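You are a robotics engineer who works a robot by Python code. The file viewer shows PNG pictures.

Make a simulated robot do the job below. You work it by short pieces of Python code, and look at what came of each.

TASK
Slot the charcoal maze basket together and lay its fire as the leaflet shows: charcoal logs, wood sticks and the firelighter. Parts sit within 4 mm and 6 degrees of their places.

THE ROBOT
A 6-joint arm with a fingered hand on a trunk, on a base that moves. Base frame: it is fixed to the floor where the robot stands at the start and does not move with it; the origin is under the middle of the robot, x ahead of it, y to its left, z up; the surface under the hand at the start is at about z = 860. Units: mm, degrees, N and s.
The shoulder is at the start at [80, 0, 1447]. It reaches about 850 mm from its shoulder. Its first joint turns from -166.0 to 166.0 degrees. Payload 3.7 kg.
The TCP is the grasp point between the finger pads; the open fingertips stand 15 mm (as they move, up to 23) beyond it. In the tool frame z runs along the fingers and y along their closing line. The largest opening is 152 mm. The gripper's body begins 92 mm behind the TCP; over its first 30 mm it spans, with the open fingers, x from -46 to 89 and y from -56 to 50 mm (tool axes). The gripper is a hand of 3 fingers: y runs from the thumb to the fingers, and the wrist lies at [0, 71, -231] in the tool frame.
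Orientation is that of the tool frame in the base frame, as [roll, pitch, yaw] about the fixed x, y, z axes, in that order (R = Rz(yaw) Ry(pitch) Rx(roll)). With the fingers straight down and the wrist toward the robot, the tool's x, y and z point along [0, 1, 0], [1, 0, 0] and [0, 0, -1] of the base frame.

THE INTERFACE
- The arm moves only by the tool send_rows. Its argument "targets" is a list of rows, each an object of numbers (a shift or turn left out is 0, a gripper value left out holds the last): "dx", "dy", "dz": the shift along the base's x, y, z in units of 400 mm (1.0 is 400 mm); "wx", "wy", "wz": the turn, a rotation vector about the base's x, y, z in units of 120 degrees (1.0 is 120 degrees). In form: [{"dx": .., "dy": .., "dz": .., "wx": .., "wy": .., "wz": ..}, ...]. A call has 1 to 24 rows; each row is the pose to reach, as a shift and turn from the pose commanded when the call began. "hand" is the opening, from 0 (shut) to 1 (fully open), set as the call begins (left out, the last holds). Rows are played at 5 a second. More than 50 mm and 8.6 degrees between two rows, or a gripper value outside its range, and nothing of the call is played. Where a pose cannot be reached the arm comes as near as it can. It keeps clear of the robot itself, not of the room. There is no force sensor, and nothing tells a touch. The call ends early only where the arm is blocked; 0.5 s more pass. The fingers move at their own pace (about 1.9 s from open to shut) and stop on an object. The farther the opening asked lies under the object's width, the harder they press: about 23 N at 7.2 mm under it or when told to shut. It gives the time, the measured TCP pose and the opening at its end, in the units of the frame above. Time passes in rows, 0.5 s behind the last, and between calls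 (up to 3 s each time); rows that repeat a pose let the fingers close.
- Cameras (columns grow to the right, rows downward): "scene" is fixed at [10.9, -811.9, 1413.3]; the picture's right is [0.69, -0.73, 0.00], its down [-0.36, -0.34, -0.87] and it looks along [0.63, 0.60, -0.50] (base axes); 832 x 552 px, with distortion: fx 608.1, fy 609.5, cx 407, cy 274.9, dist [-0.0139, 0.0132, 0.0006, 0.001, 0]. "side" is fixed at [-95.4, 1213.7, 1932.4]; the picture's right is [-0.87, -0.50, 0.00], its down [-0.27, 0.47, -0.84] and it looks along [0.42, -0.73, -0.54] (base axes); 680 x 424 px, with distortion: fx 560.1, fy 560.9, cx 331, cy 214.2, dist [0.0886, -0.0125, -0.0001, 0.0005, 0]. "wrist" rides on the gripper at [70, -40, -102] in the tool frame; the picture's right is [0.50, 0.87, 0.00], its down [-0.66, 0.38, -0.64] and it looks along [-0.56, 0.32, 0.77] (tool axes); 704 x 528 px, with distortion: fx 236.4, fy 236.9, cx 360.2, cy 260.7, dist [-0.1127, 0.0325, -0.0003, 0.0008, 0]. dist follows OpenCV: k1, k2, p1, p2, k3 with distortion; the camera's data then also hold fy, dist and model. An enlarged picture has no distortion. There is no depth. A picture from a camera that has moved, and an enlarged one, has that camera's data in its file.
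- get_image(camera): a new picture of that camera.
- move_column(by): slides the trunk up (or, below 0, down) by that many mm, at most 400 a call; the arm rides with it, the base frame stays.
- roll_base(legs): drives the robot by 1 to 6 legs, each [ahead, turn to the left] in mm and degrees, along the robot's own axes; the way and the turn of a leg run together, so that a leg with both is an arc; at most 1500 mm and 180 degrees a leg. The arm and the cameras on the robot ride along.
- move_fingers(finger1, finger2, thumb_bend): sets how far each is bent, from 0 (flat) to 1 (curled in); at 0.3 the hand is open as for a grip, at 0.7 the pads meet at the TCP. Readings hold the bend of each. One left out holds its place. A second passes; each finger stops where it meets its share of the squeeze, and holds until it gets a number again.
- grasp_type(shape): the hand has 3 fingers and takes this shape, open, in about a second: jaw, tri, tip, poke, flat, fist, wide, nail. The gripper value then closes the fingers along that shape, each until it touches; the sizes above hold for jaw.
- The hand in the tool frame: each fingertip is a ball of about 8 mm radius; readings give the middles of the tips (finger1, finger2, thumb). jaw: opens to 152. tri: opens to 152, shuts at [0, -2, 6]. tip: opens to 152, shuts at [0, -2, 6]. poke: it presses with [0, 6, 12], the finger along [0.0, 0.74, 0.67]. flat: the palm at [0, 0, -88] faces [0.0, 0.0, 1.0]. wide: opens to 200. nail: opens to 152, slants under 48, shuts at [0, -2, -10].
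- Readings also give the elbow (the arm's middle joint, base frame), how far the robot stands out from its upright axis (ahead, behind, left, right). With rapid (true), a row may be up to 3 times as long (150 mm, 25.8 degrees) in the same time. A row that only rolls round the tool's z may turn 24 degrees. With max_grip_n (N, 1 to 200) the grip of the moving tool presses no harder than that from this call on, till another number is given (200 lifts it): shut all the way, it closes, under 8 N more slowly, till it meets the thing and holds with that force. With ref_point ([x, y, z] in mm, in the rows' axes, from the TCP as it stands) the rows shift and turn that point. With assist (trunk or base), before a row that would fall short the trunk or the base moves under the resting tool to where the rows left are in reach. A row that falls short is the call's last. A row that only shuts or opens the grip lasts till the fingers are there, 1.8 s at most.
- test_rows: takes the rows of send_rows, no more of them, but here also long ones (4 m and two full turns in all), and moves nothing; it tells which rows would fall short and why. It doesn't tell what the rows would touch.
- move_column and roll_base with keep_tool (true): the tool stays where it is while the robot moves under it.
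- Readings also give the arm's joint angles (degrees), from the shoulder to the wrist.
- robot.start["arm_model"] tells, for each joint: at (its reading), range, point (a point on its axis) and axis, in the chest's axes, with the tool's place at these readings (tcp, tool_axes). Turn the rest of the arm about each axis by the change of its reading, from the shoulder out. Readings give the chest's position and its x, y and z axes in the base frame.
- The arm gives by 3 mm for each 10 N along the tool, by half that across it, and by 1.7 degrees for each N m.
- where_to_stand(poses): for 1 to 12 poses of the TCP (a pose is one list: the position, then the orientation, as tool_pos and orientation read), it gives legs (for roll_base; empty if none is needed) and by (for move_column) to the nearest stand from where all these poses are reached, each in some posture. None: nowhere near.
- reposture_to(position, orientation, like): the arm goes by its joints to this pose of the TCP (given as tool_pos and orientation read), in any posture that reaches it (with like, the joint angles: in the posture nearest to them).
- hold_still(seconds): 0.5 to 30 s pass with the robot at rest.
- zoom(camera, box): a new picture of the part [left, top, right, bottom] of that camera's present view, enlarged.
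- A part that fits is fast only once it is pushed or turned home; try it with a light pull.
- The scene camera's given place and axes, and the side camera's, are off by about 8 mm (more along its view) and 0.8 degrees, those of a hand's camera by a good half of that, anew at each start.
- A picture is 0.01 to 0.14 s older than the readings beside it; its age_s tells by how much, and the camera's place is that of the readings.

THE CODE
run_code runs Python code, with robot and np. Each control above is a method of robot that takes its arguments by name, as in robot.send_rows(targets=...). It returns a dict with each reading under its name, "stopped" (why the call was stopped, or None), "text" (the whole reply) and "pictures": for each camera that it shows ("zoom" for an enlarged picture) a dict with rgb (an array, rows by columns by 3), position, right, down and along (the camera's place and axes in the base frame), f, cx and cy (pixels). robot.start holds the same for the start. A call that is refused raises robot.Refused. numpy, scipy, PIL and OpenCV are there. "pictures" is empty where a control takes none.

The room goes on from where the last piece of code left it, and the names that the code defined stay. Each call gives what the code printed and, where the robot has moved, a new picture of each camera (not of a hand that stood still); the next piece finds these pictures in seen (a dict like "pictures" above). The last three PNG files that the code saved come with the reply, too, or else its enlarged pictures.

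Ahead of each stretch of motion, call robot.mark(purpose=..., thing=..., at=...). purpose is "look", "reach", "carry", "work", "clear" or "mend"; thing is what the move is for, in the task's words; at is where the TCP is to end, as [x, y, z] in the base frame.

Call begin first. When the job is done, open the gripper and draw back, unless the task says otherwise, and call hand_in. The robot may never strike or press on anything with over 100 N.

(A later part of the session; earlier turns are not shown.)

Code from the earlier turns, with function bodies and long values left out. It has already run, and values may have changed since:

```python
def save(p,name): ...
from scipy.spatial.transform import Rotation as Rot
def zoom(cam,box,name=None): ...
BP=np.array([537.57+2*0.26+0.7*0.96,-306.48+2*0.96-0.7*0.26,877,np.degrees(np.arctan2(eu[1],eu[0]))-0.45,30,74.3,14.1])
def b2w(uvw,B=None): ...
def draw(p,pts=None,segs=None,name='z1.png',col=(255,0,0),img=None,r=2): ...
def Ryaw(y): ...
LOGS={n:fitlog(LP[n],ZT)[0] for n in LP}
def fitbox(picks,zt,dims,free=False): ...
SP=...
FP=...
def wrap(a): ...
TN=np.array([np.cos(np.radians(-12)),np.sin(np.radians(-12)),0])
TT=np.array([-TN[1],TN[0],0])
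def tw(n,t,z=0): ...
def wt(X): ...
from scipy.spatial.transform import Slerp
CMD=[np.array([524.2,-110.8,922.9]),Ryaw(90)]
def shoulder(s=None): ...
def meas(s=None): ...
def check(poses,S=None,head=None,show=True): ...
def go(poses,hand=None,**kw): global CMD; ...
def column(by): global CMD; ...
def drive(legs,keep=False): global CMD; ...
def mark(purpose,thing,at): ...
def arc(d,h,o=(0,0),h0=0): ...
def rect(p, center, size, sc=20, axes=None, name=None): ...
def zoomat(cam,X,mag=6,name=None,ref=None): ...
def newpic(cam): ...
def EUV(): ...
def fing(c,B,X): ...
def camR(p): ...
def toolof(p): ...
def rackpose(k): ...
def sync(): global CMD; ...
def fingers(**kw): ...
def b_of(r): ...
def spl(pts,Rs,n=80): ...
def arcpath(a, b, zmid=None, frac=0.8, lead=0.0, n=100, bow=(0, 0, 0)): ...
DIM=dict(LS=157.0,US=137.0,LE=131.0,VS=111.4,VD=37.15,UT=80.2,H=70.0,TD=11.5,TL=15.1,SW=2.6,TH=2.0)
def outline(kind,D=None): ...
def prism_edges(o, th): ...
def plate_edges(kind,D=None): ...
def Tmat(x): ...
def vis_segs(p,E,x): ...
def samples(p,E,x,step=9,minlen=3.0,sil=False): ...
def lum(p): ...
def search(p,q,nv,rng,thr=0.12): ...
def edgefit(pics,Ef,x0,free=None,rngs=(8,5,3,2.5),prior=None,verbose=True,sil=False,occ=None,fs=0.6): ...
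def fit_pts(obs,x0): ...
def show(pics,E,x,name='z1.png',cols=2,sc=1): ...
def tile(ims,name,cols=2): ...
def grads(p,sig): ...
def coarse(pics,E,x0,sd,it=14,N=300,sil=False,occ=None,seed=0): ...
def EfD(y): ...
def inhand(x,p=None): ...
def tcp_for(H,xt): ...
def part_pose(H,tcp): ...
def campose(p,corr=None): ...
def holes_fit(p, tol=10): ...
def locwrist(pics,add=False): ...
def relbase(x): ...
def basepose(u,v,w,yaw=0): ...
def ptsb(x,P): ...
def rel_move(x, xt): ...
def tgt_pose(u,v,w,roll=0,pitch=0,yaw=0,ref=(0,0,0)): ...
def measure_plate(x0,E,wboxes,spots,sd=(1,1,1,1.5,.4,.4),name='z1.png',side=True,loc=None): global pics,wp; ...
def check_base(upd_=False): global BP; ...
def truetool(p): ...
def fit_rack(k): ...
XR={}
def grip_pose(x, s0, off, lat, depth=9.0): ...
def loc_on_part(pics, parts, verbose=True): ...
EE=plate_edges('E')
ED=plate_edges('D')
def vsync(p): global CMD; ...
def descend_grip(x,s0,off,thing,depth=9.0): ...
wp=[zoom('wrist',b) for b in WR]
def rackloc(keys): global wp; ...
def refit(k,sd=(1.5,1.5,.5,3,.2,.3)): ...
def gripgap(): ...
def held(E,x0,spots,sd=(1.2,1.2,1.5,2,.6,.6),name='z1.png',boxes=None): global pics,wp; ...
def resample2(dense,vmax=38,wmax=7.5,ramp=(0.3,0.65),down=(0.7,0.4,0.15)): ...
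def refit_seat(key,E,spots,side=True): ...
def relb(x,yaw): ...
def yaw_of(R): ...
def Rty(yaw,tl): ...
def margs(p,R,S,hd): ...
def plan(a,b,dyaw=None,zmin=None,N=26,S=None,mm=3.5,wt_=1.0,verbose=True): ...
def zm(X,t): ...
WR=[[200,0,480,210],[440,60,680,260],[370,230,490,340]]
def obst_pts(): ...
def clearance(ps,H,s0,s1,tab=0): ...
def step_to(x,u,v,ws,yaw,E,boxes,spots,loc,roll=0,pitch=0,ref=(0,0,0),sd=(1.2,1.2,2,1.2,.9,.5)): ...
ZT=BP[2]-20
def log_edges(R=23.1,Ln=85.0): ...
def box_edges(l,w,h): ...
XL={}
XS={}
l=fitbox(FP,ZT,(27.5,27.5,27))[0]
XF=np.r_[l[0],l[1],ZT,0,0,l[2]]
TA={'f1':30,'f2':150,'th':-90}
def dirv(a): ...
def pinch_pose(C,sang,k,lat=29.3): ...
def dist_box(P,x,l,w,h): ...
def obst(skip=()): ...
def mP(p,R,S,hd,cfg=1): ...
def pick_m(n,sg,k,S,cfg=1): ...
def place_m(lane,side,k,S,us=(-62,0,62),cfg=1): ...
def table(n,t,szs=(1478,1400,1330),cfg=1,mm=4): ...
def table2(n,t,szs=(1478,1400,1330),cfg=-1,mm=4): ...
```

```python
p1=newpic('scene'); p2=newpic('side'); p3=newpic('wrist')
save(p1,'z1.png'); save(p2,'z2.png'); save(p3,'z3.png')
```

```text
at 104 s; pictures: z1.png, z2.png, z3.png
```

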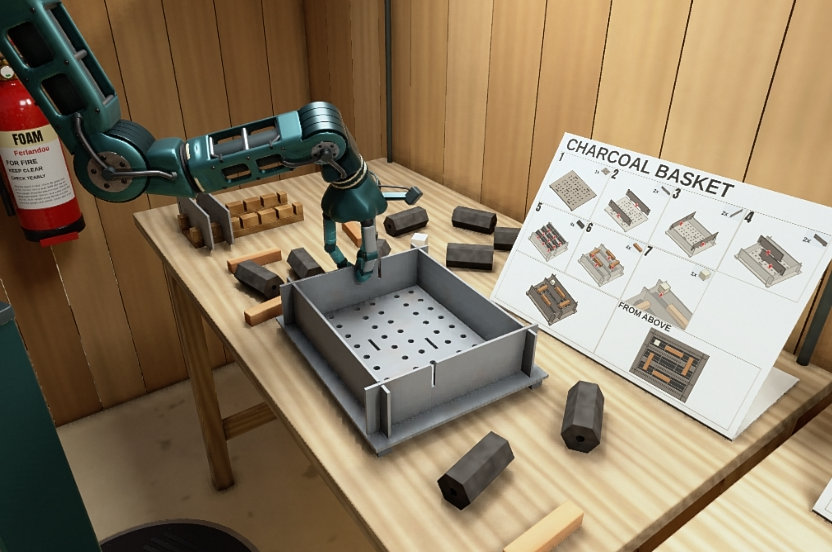

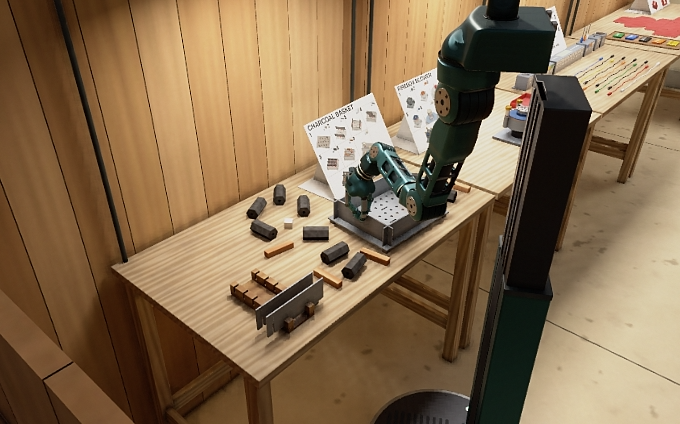

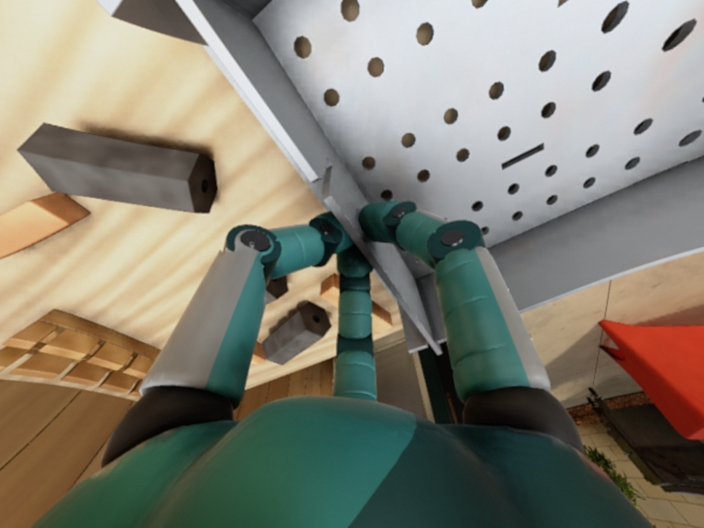

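```python
P2=refit('D2'); P1=refit('D1')
show(P2,ED,XR['D2'],'z1.png'); 
a=zoom('scene',[520,140,720,275]); b=zoom('scene',[520,240,730,410]); c=zoom('scene',[680,190,832,300])
tile([a['rgb'],c['rgb']],'z2.png'); save(b,'z3.png')
print(DIM); print(LOGS)
```

```text
fit [578.1  223.63 876.3   -0.02  -0.18  77.69] sd [0.08 0.11 0.11 0.1  0.06 0.03] [('sc', 196, 116, 0.29), ('si', 145, 107, 0.29), ('si', 188, 136, 0.16)]
fit [538.99 232.15 876.35  -0.    -0.14  77.71] sd [0.06 0.1  0.09 0.07 0.05 0.03] [('sc', 195, 125, 0.21), ('si', 144, 128, 0.11), ('si', 187, 161, 0.21)]
{'LS': 157, 'US': 137, 'LE': 131.0, 'VS': 111.1, 'VD': 37.05, 'UT': 80, 'H': 70, 'TD': 11, 'TL': 15, 'SW': 2.6, 'TH': 2}
{'A': array([ 425.05, -527.55,  181.41]), 'B': array([ 585.99, -571.98,   23.79]), 'C': array([702.34, -78.42,  31.38]), 'D': array([862.98,  -9.56, 171.33]), 'E': array([ 965.47, -109.33,  -76.05]), 'F': array([ 947.04, -225.71,  -56.39]), 'G': array([ 829.16, -203.67,  -56.73]), 'H': array([593.83, -14.79,  72.48]), 'I': array([510.77,  12.61,  90.36])}
at 104 s; pictures: z1.png, z2.png, z3.png
```

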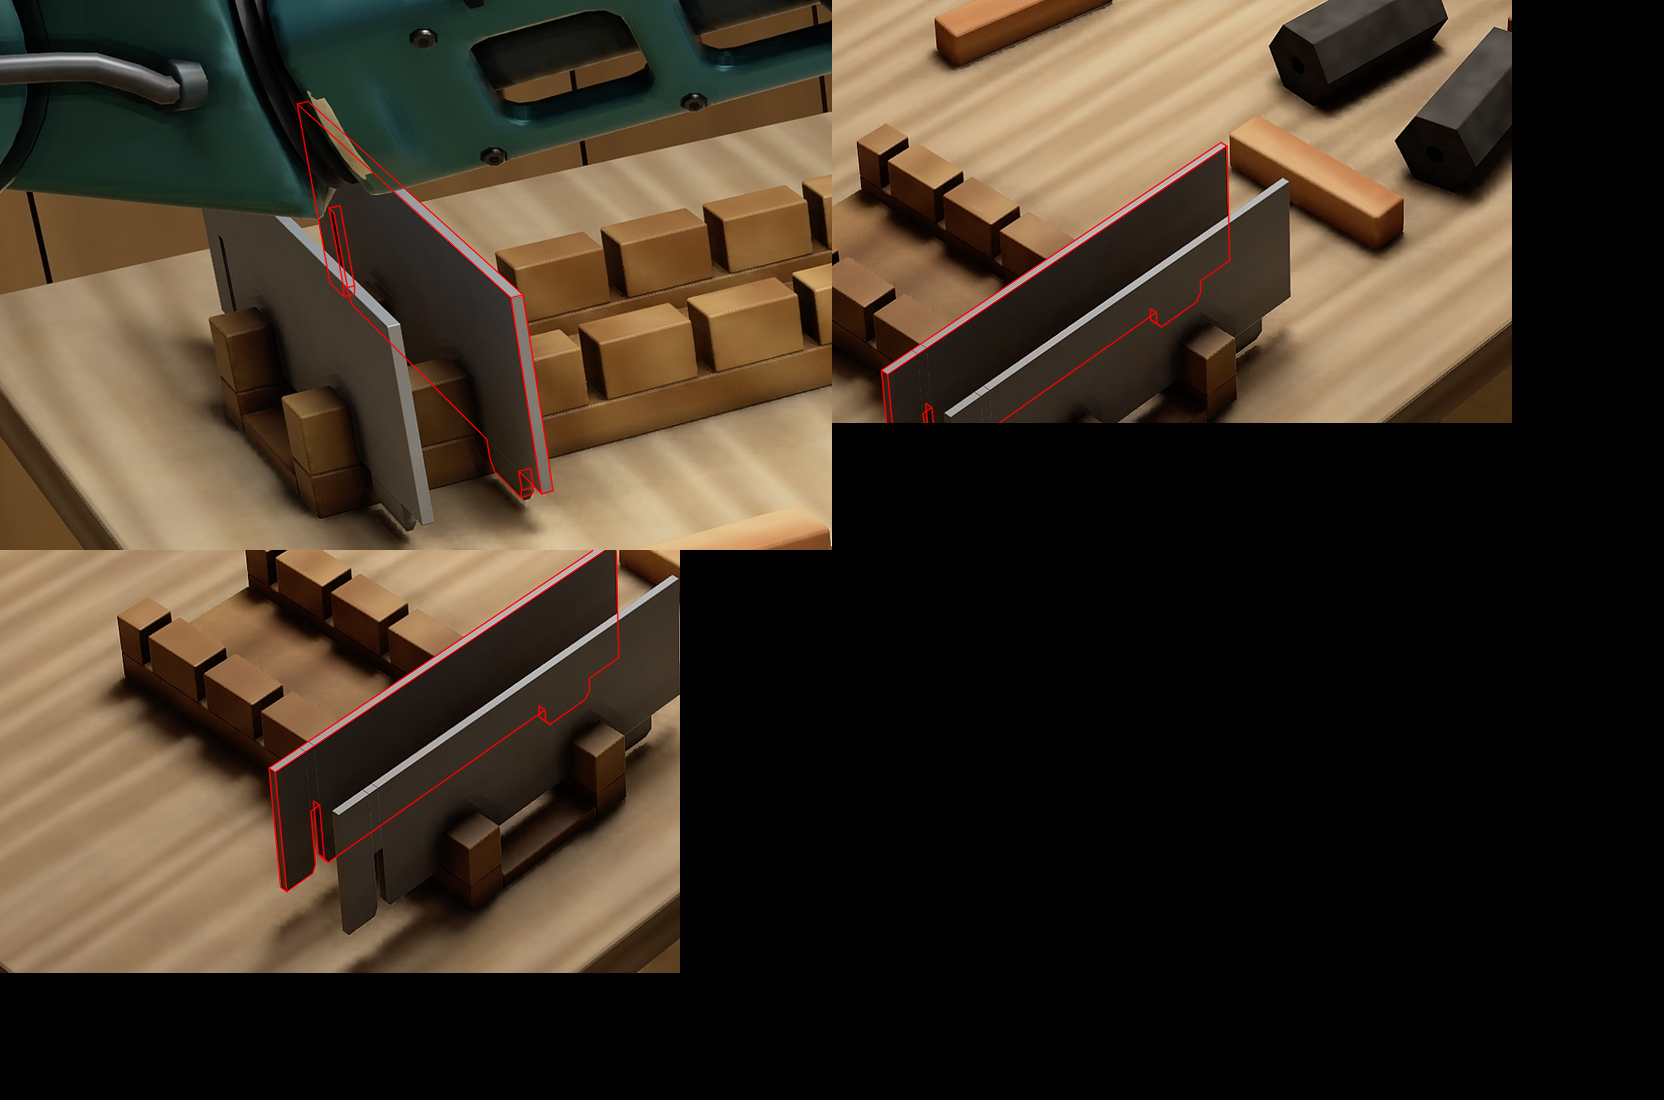

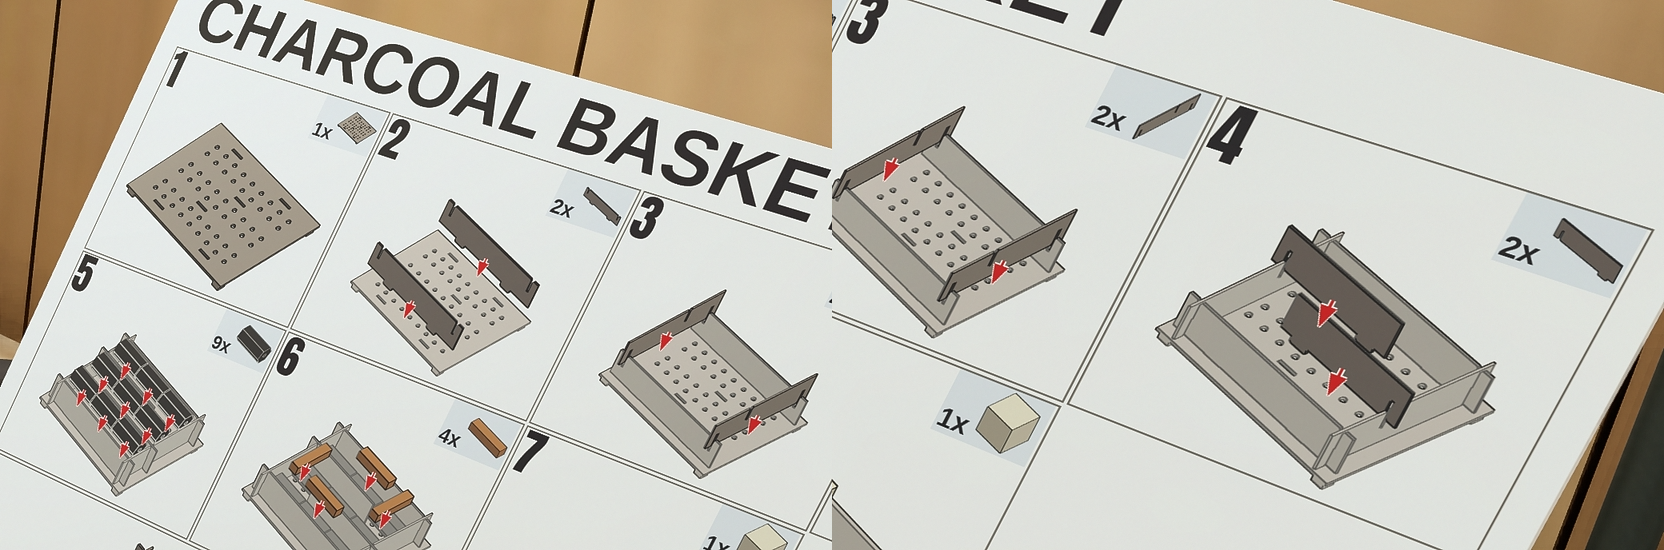

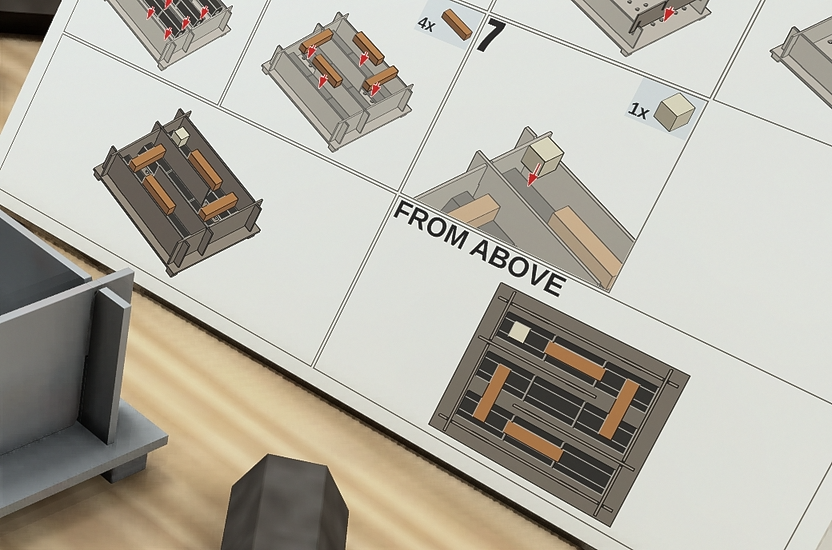

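```python
for key in ('D1','D2'):
    for off in (-120,-60,180):
        g=grip_pose(XR[key],50.5,off,4,13); print(key,off, [round(margs(g[0]+[0,0,z],g[1],*shoulder())[0].min(),1) for z in (0,40,110)], margs(g[0],g[1],*shoulder())[1].round(0))
for yaw,v in ((0,37.05),(180,-37.05)):
    for off in (-120,-60,180):
        g=grip_pose(basepose(0,v,0,yaw),50.5,off,4,13); print(yaw,off,[round(margs(g[0]+[0,0,z],g[1],*shoulder())[0].min(),1) for z in (0,40,95)], margs(g[0],g[1],*shoulder())[1].round(0))
print(np.degrees(np.arctan2(CMD[1][1,0],CMD[1][0,0])))
```

```text
D1 -120 [np.float64(7.1), np.float64(5.6), np.float64(3.2)] [-15.   5.   0. 100.  10. -66. 165.]
D1 -60 [np.float64(21.5), np.float64(15.1), np.float64(4.4)] [ -8.  13.   0.  89.  40. -93. 104.]
D1 180 [np.float64(33.8), np.float64(26.7), np.float64(14.6)] [ -28.    8.    0.   95.  -34.  -81. -123.]
D2 -120 [np.float64(12.3), np.float64(10.3), np.float64(7.2)] [-11.  10.   0.  93.  13. -65. 160.]
D2 -60 [np.float64(21.3), np.float64(14.9), np.float64(4.6)] [ -5.  18.   0.  81.  40. -94. 100.]
D2 180 [np.float64(37.7), np.float64(30.6), np.float64(18.4)] [ -22.   12.    0.   90.  -32.  -77. -127.]
0 -120 [np.float64(19.6), np.float64(16.4), np.float64(8.1)] [ 68.  34.   0.  55.  40. -92.  87.]
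0 -60 [np.float64(-3.4), np.float64(-3.6), np.float64(-16.5)] [  64.   55.    0.   14.   19. -103.   29.]
0 180 [np.float64(24.7), np.float64(21.6), np.float64(18.0)] [ 64.  20.   0.  80.  21. -65. 147.]
180 -120 [np.float64(23.9), np.float64(17.3), np.float64(9.1)] [ 66.  29.   0.  64. -40. -91. -93.]
180 -60 [np.float64(18.0), np.float64(15.5), np.float64(12.6)] [  71.   19.    0.   81.  -17.  -63. -154.]
180 180 [np.float64(-1.4), np.float64(-3.4), np.float64(-15.4)] [  69.   54.    0.   14.  -22. -102.  -33.]
-75.74702802486668
at 104 s; pictures: none, as the robot has not moved
```

```python
c0,R=CMD[0].copy(),CMD[1].copy()
g=grip_pose(XR['D1'],50.5,-120,4.3,13); hov=(g[0]+[0,0,36],g[1])
a=(c0+[0,0,32],R)
D=plan(a,hov,zmin=lambda X,t:975+25*np.sin(np.pi*t),N=14)
ps=resample2(D); print(len(ps),[int(p[0][2]) for p in ps]); print(check(ps,show=False))
mark('clear','end plate',a[0])
go([(c0+[0,0,z],R) for z in (3,4,14,32)],hand=22/152)
mark('reach','divider',hov[0])
go(ps)
wpic=newpic('wrist'); 
im=draw(wpic,None,vis_segs(wpic,ED,XR['D1'])+vis_segs(wpic,ED,XR['D2']),name='z1.png')
```

```text
plan dyaw 33 max tilt 2.9 min margin 5.8 len 454
15 [975, 980, 987, 993, 997, 999, 1000, 999, 997, 993, 988, 982, 978, 976, 975]
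5.755814444710381
t 105.5 stopped None pos [ 586.7 -169.6  969.5] err [ 1.81 -1.45 -3.03] rot err [-0.1  -0.09  0.05] w 22.4 tips [[18.5, 10.4, 6.5], [-17.1, 10.5, 6.5], [-0.2, -18.7, 5.7]] q [56.1, 12.6, 0.0, 96.0, 28.1, -82.8, 129.9] chest [158.6, 23.9, 1476.1]
t 109.1 stopped None pos [555.8 281.  972.4] err [ 1.89  0.56 -3.07] rot err [-0.13 -0.15 -0.01] w 22.7 tips [[17.5, 10.2, 6.2], [-17.1, 10.5, 6.5], [-0.2, -18.7, 5.7]] q [-15.3, 5.8, 0.0, 105.6, 9.3, -72.5, 166.0] chest [158.4, 25.0, 1477.5]
at 109 s; pictures: scene, wrist, side, z1.png
```

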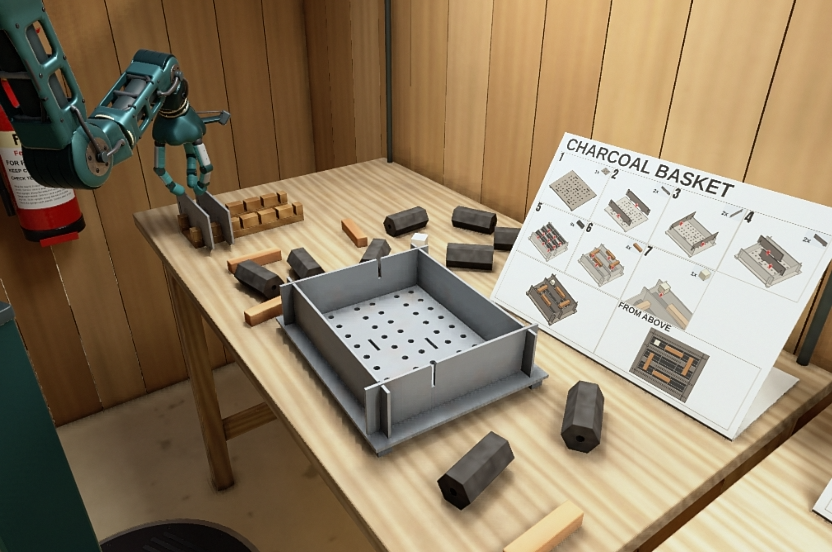

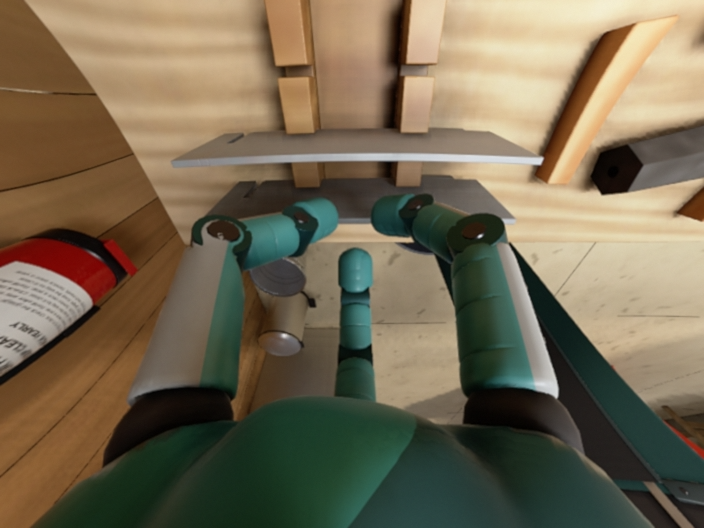

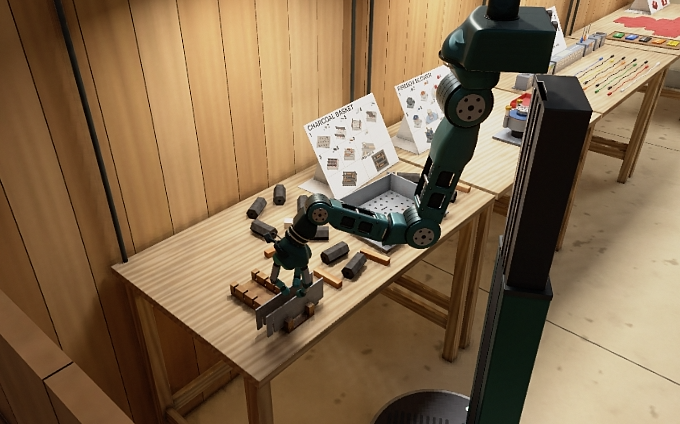

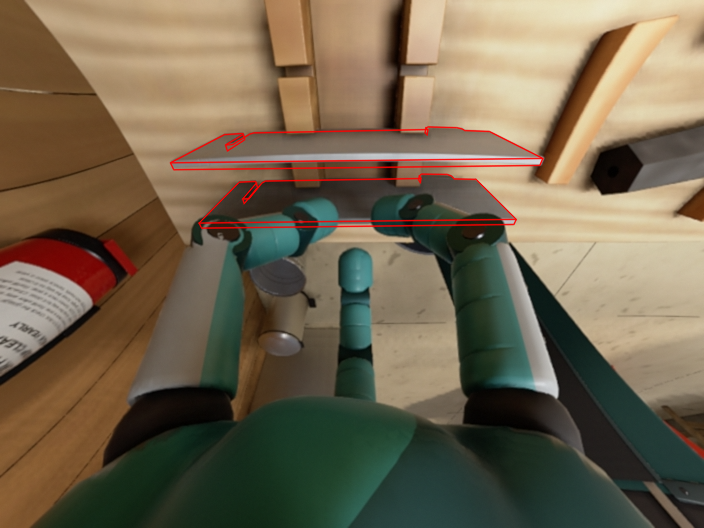

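```python
WR0=WR; WR=[[160,105,360,255],[365,105,565,255]]
t=rackloc(['D1','D2'])
ims=[draw(p,None,vis_segs(p,ED,XR['D1'])+vis_segs(p,ED,XR['D2']),name=None) for p in wp]; tile(ims,'z1.png')
print(t[0],meas()[0],CMD[0]); print(np.degrees(Rot.from_matrix(t[1]@CMD[1].T).as_rotvec()))
refit_seat('Ep',EE,[(-100,0,40),(100,0,40)]);
```

```text
dc [-0.56  0.89  0.45  0.25  0.06 -0.2 ] true-CMD [-0.32  2.37 -1.17]
[553.59 282.81 974.3 ] [555.8 281.  972.4] [553.91 280.44 975.47]
[-0.07 -0.46  0.17]
Ep [136.79  -0.02  -0.11  -0.09   0.01  89.9 ]
at 109 s; pictures: z1.png
```

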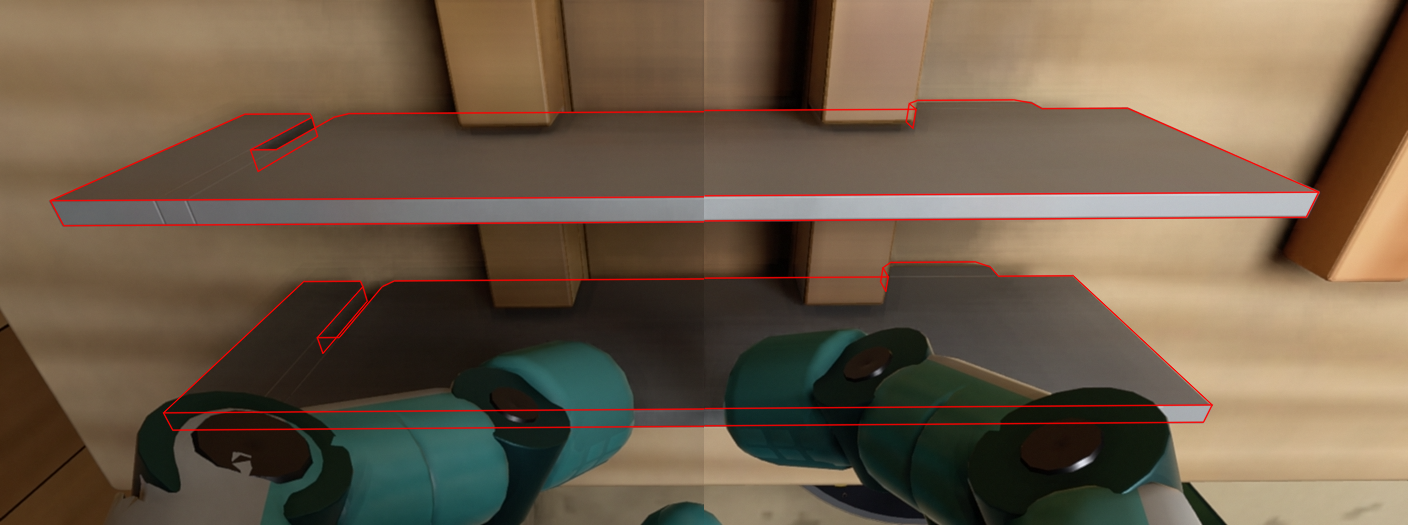

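```python
vsync(wp[0]); g=grip_pose(XR['D1'],50.5,-120,3.8,13)
mark('reach','divider',g[0])
go([(g[0]+[0,0,z],g[1]) for z in (24,12,4,0)])
go([g]*5,hand=0)
mark('carry','divider',g[0]+[0,0,45])
go([(g[0]+[0,0,z],g[1]) for z in (3,9,20,34,45)])
RACKLEFT=['D2']
x0=XR['D1'].copy(); x0[2]+=45
WB2=[[60,100,330,300],[390,100,660,300]]
x,H=held(ED,x0,[(0,0,30),(110,0,30)],boxes=WB2); show(wp,ED,x,'z2.png')
```

```text
t 110.3 stopped None pos [554.2 277.2 940. ] err [ 0.78 -3.34  0.53] rot err [ 0.06  0.22 -0.11] w 22.7 tips [[17.5, 10.2, 6.2], [-17.1, 10.5, 6.5], [-0.2, -18.7, 5.7]] q [-14.5, 4.6, 0.0, 99.5, 10.7, -65.6, 164.0] chest [158.6, 25.0, 1477.5]
t 112.9 stopped None pos [556.4 276.7 938.8] err [ 2.98 -3.84 -0.67] rot err [ 0.13  0.29 -0.11] w 4.2 tips [[5.0, 3.3, 4.7], [-10.3, 5.7, 5.9], [-0.4, -7.7, 3.4]] q [-14.3, 4.7, 0.0, 99.3, 10.9, -65.5, 163.9] chest [158.6, 25.6, 1477.4]
t 115.0 stopped None pos [555.1 277.2 983.8] err [ 1.68 -3.34 -0.67] rot err [-0.24  0.48 -0.01] w 4.2 tips [[5.0, 3.3, 4.7], [-10.3, 5.7, 5.9], [0.3, -6.5, 4.5]] q [-14.5, 6.2, 0.0, 107.4, 10.0, -75.2, 165.9] chest [158.7, 25.6, 1477.5]
fit [540.81 232.51 921.66  -2.05  -0.    76.84] sd [0.06 0.12 0.1  0.05 0.06 0.02] [('sc', 196, 147, 0.17), ('sc', 196, 155, 0.28), ('si', 172, 147, 0.51)]
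fit [540.8  232.5  921.67  -2.04  -0.    76.83] sd [0.04 0.06 0.05 0.04 0.03 0.02] [('sc', 196, 147, 0.2), ('sc', 196, 154, 0.27), ('si', 172, 147, 0.52), ('wr', 161, 88, 0.27), ('wr', 126, 73, 0.21)]
TCP in part [48.92 -3.98 62.12] true-CMD [ 0.24 -0.81 -0.58] pose [540.8  232.5  921.67  -2.04  -0.    76.83]
at 115 s; pictures: scene, wrist, side, z1.png, z2.png
```

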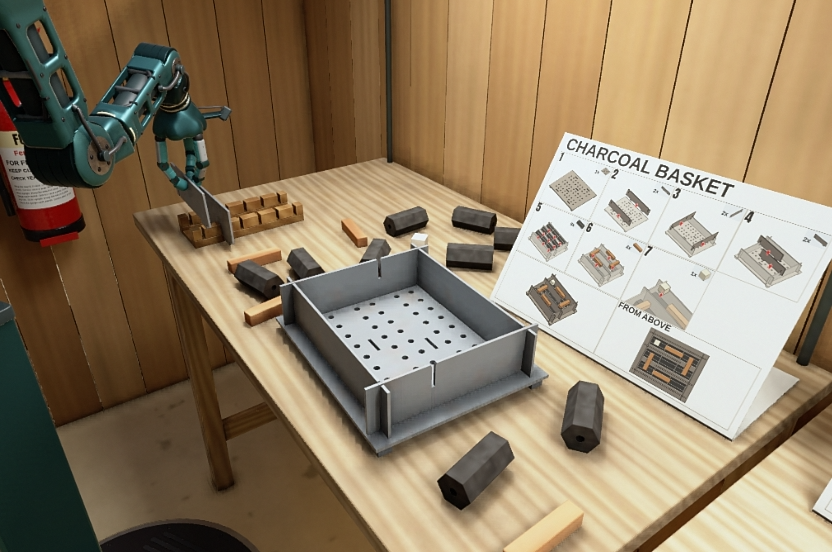

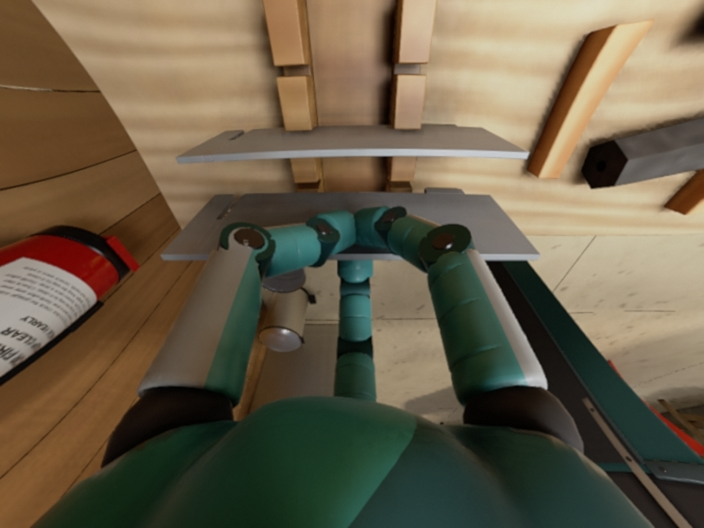

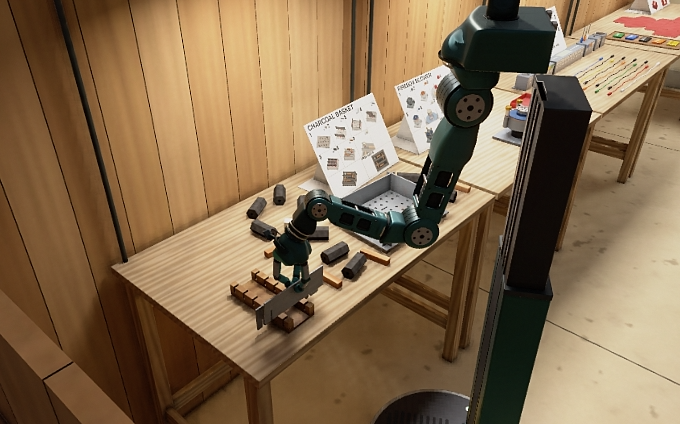

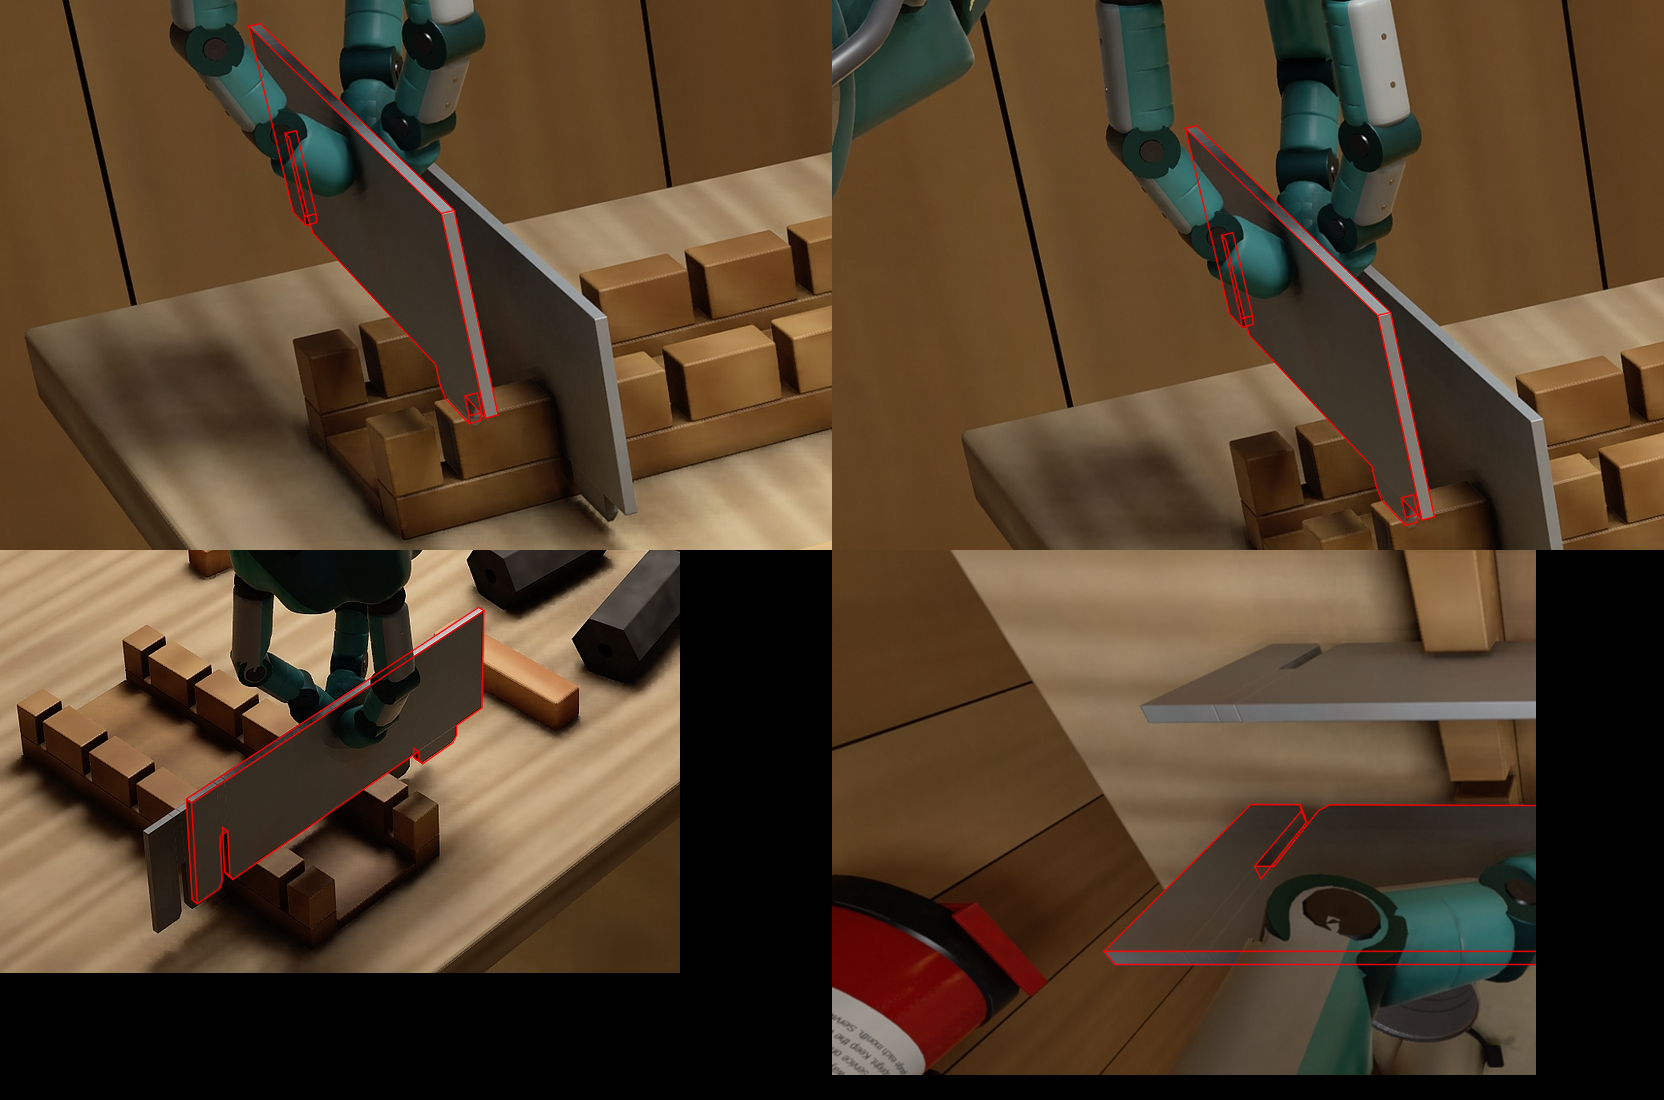

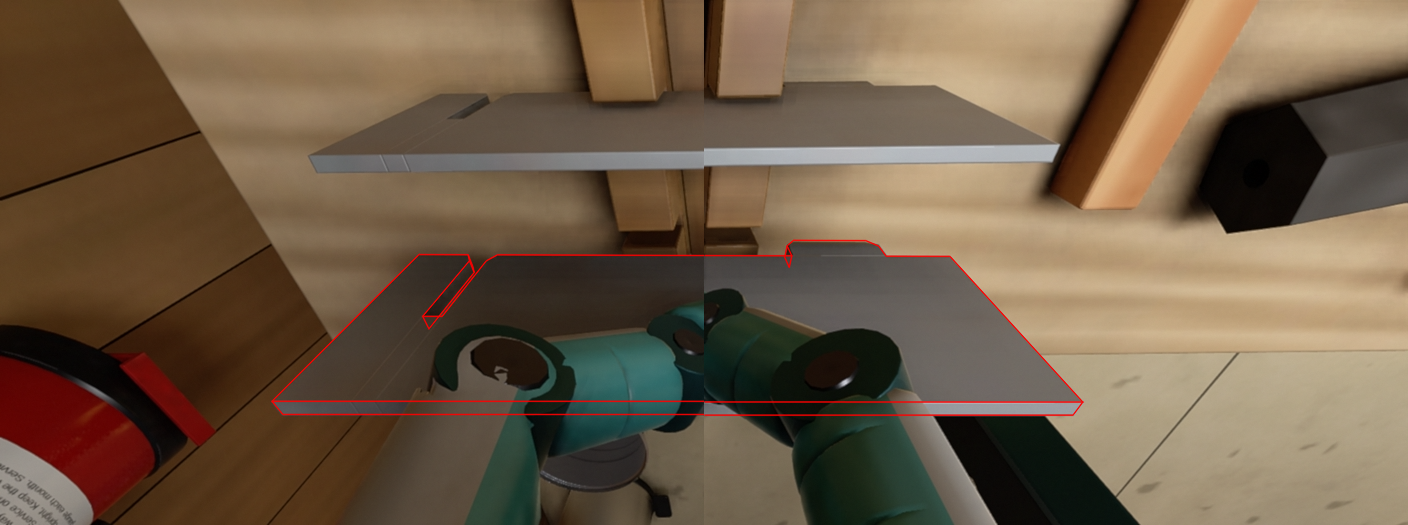

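```python
vsync(wp[0])
b=tcp_for(H,tgt_pose(0,37.05,79)); a=(CMD[0].copy(),CMD[1].copy())
zb=b[0][2]
mid1=a[0]+(b[0]-a[0])*0.10; mid1[2]=a[0][2]+22
mid2=a[0]+(b[0]-a[0])*0.42; mid2[2]=zb+22
mid3=a[0]+(b[0]-a[0])*0.85; mid3[2]=zb+18
sl=Slerp([0,1],Rot.from_matrix(np.array([a[1],b[1]])))
D=spl([a[0],mid1,mid2,mid3,b[0]],[sl(t).as_matrix() for t in (0,0.1,0.45,0.9,1)])
ps=resample2(D,vmax=36); print(len(ps),clearance(ps,H,-55.5,157,11),check(ps,show=False))
print([round(margs(p,R,*shoulder())[0].min(),1) for p,R in ps])
```

```text
19 [17, 24, 15, 5, 8, 18, 29, 40, 64, 45, 21, 18, 17, 17, 15, 9, 3, 0, 0] 4.344406577092585
[np.float64(6.9), np.float64(9.3), np.float64(13.4), np.float64(17.4), np.float64(21.5), np.float64(19.3), np.float64(15.7), np.float64(12.9), np.float64(10.5), np.float64(8.4), np.float64(6.7), np.float64(5.4), np.float64(4.6), np.float64(4.3), np.float64(4.7), np.float64(6.3), np.float64(8.2), np.float64(9.5), np.float64(10.0)]
at 115 s; pictures: none, as the robot has not moved
```

```python
b=tcp_for(H,tgt_pose(0,37.05,80)); zb=b[0][2]
mid1=a[0]-TT*28; mid1[2]=a[0][2]+30
mid2=a[0]+(b[0]-a[0])*0.36-TN*8; mid2[2]=zb+20
mid3=a[0]+(b[0]-a[0])*0.85; mid3[2]=zb+17
D=spl([a[0],mid1,mid2,mid3,b[0]],[sl(t).as_matrix() for t in (0,0.05,0.4,0.9,1)])
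ps=resample2(D,vmax=36); cl=clearance(ps,H,-55.5,157,0); print(len(ps),cl,clearance(ps,H,-36,-4,11),check(ps,show=False))
if min(cl)>=9:
    mark('carry','divider',b[0]); go(ps)
    wpic=newpic('wrist'); draw(wpic,None,vis_segs(wpic,ED,tgt_pose(0,37.05,80)),name='z2.png')
    x=measure_plate(tgt_pose(0,37.05,80),ED,WB2,[(-10,0,20),(120,0,20)],sd=(2,2,2,1.5,.5,.5),loc=[[380,20,680,200],[200,20,500,200]])
```

```text
19 [33, 34, 30, 28, 29, 32, 35, 41, 62, 52, 31, 28, 28, 27, 26, 21, 15, 11, 10] [22, 37, 30, 41, 65, 66, 67, 67, 67, 65, 35, 17, 17, 39, 70, 87, 78, 73, 71] 4.34012108276616
t 119.4 stopped None pos [ 599.5 -274.3 1020.9] err [ 1.69 -4.76 -1.31] rot err [ 0.31 -0.12 -0.01] w 4.1 tips [[5.0, 3.3, 4.7], [-10.3, 5.7, 5.9], [0.3, -6.5, 4.5]] q [67.4, 37.0, 0.0, 66.5, 40.3, -104.5, 96.9] chest [158.9, 23.8, 1477.8]
holes [6, 15, 14, 21] dc [ 1.2  -0.59  0.51 -0.02  0.01  0.  ] rms px 0.07
fit [ 581.56 -317.79  958.84   -0.14   -0.45   73.57] sd [0.05 0.05 0.03 0.04 0.02 0.02] [('sc', 213, 191, 0.3), ('sc', 244, 204, 0.28), ('si', 162, 132, 0.25), ('wr', 160, 91, 0.49), ('wr', 126, 65, 0.48)]
rel base [-1.94 38.79 78.76 -0.14 -0.45 -0.34]
at 119 s; pictures: scene, wrist, side, z2.png, z1.png
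```

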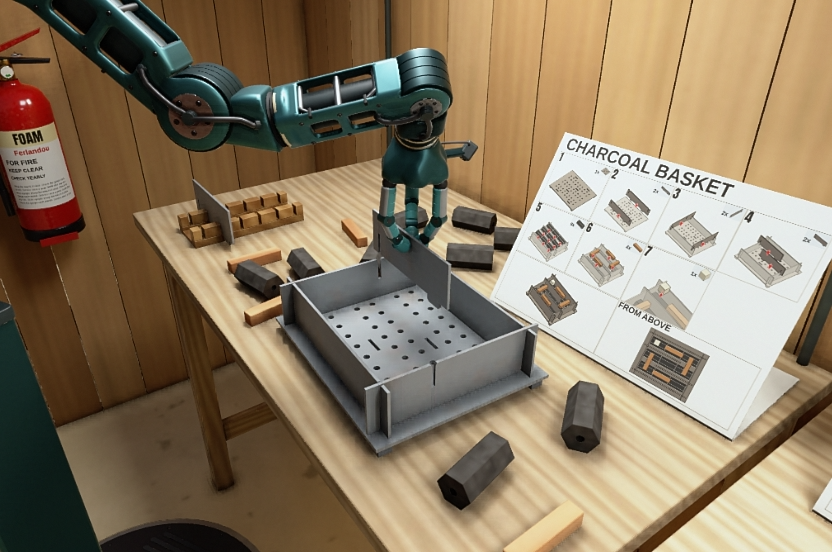

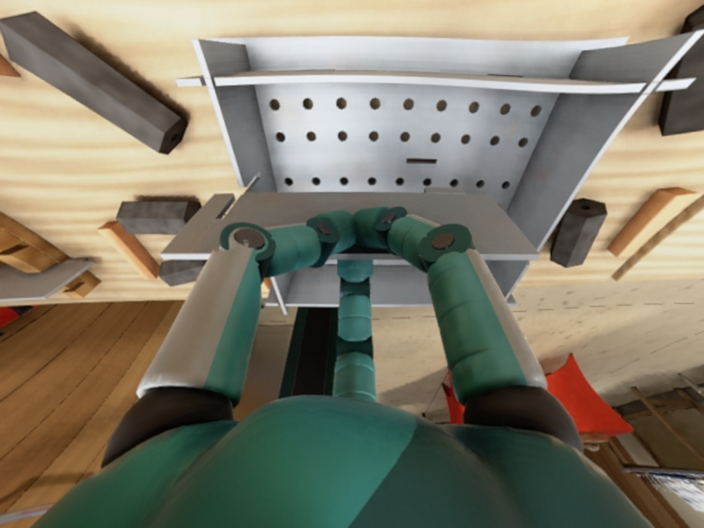

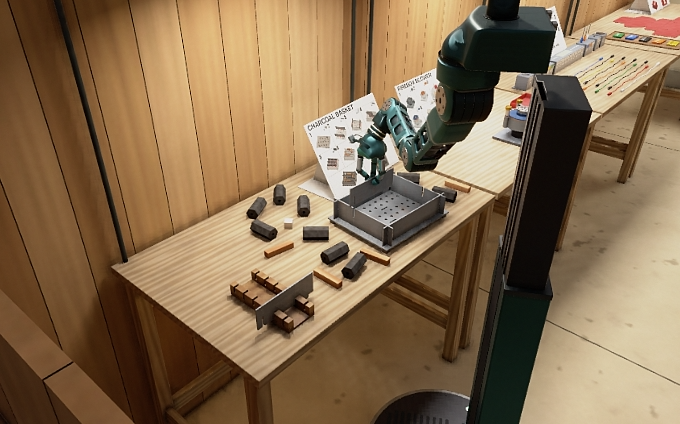

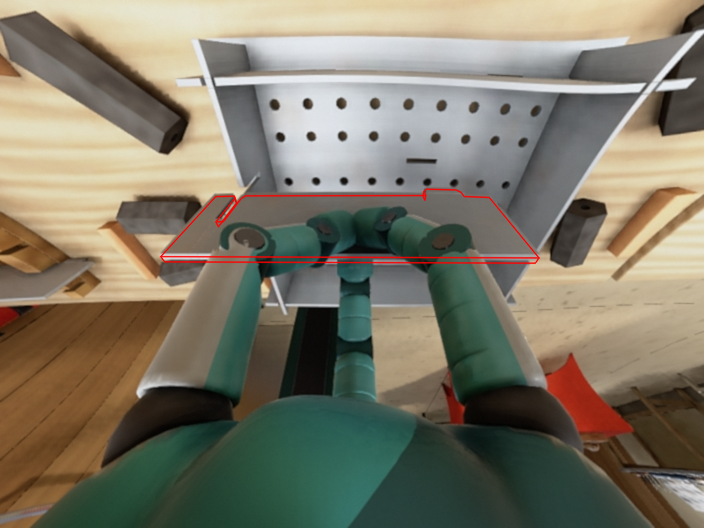

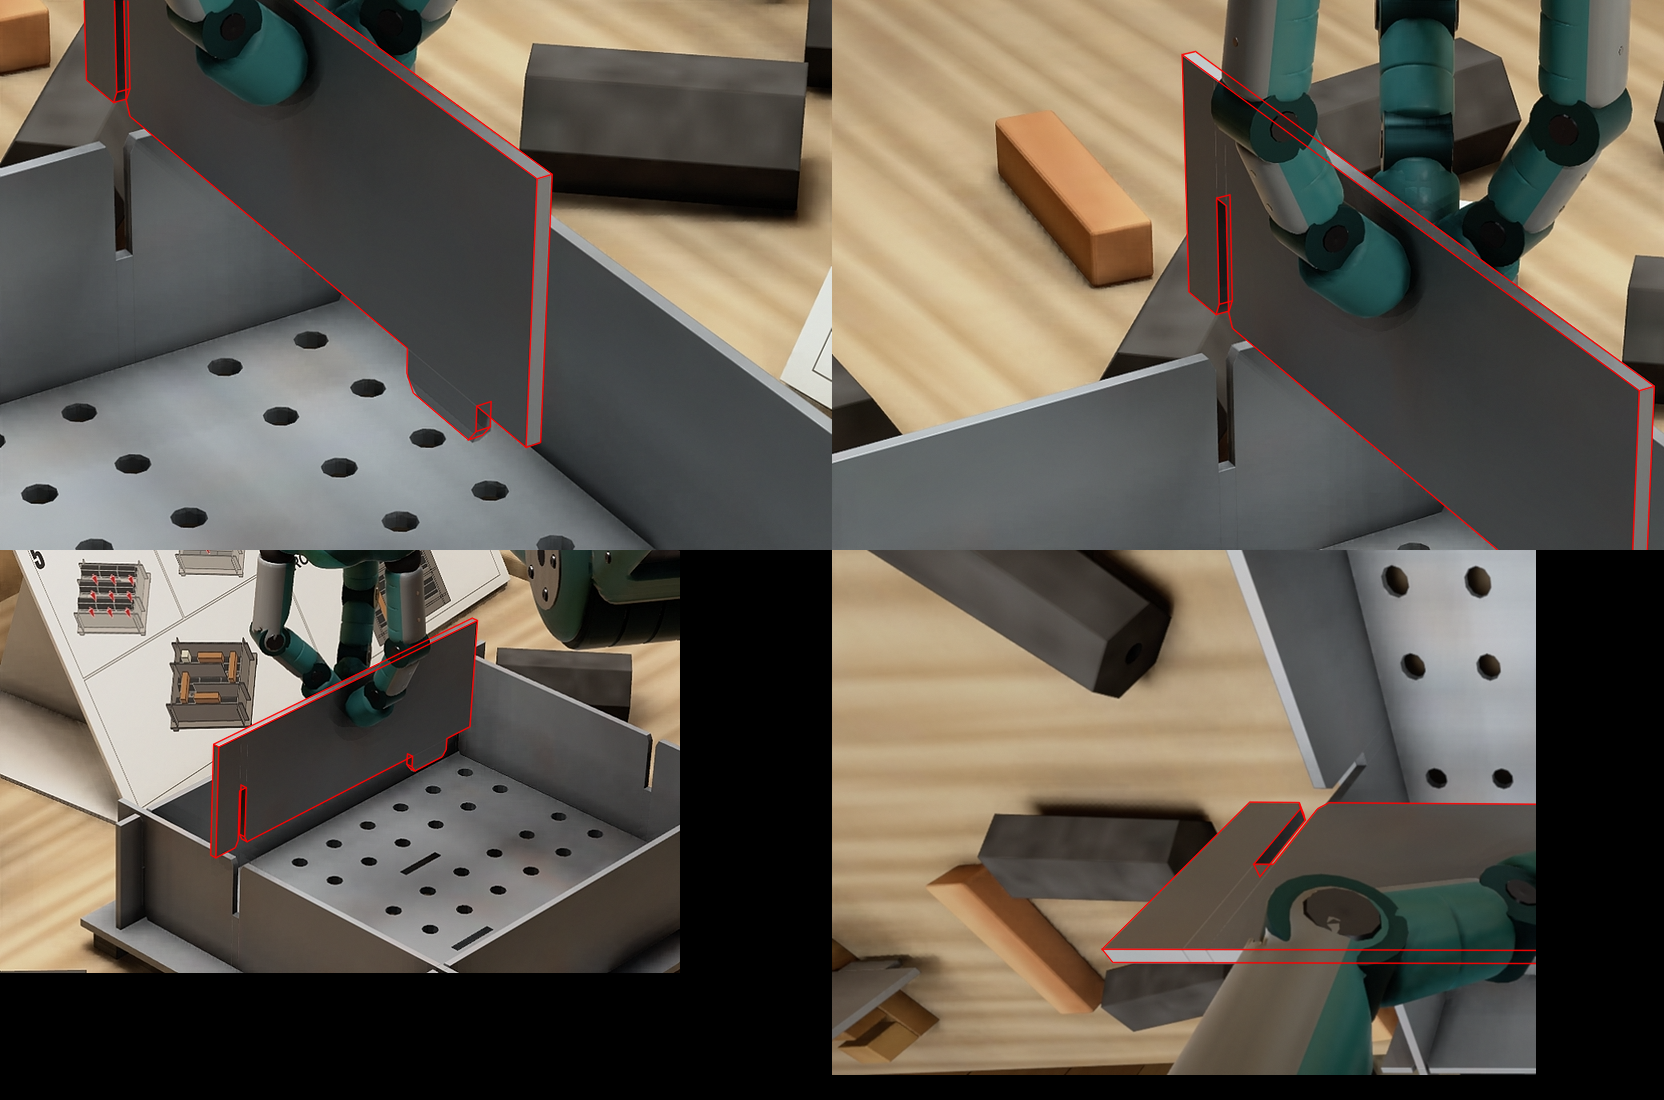

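```python
LOC2=[[380,0,680,190],[150,0,450,190]]; SPD=[(-10,0,20),(120,0,20)]
mark('carry','divider',tcp_for(H,tgt_pose(0,37.05,0))[0])
x=step_to(x,-0.2,37.05,(76,62,48,41),0,ED,WB2,SPD,LOC2)
print(ptsb(x,[(137,0,0),(137,0,35),(-20,0,-11)]))
```

```text
t 120.6 stopped None pos [ 599.8 -270.6  982.5] err [ 3.18 -3.74 -1.54] rot err [0.14 0.19 0.18] w 4.1 tips [[5.0, 3.3, 4.7], [-10.3, 5.7, 5.9], [0.3, -6.5, 4.5]] q [66.9, 36.3, 0.0, 59.8, 38.5, -98.8, 92.0] chest [159.0, 23.9, 1477.8]
holes [4, 11, 10, 10] dc [ 2.   -0.1   0.2  -0.01  0.08  0.06] rms px 0.07
fit [ 580.44 -316.33  921.62    0.25    0.26   73.96] sd [0.05 0.05 0.04 0.04 0.02 0.02] [('sc', 202, 175, 0.25), ('sc', 239, 198, 0.32), ('si', 162, 138, 0.21), ('wr', 161, 89, 0.36), ('wr', 126, 67, 0.47)]
rel base [-0.85 37.3  41.53  0.25  0.26  0.05]
--> [-0.85 37.3  41.53  0.25  0.26  0.05]
[[136.15  37.18  40.91]
 [136.31  37.33  75.91]
 [-20.89  37.27  30.62]]
at 121 s; pictures: scene, wrist, side, z1.png
```

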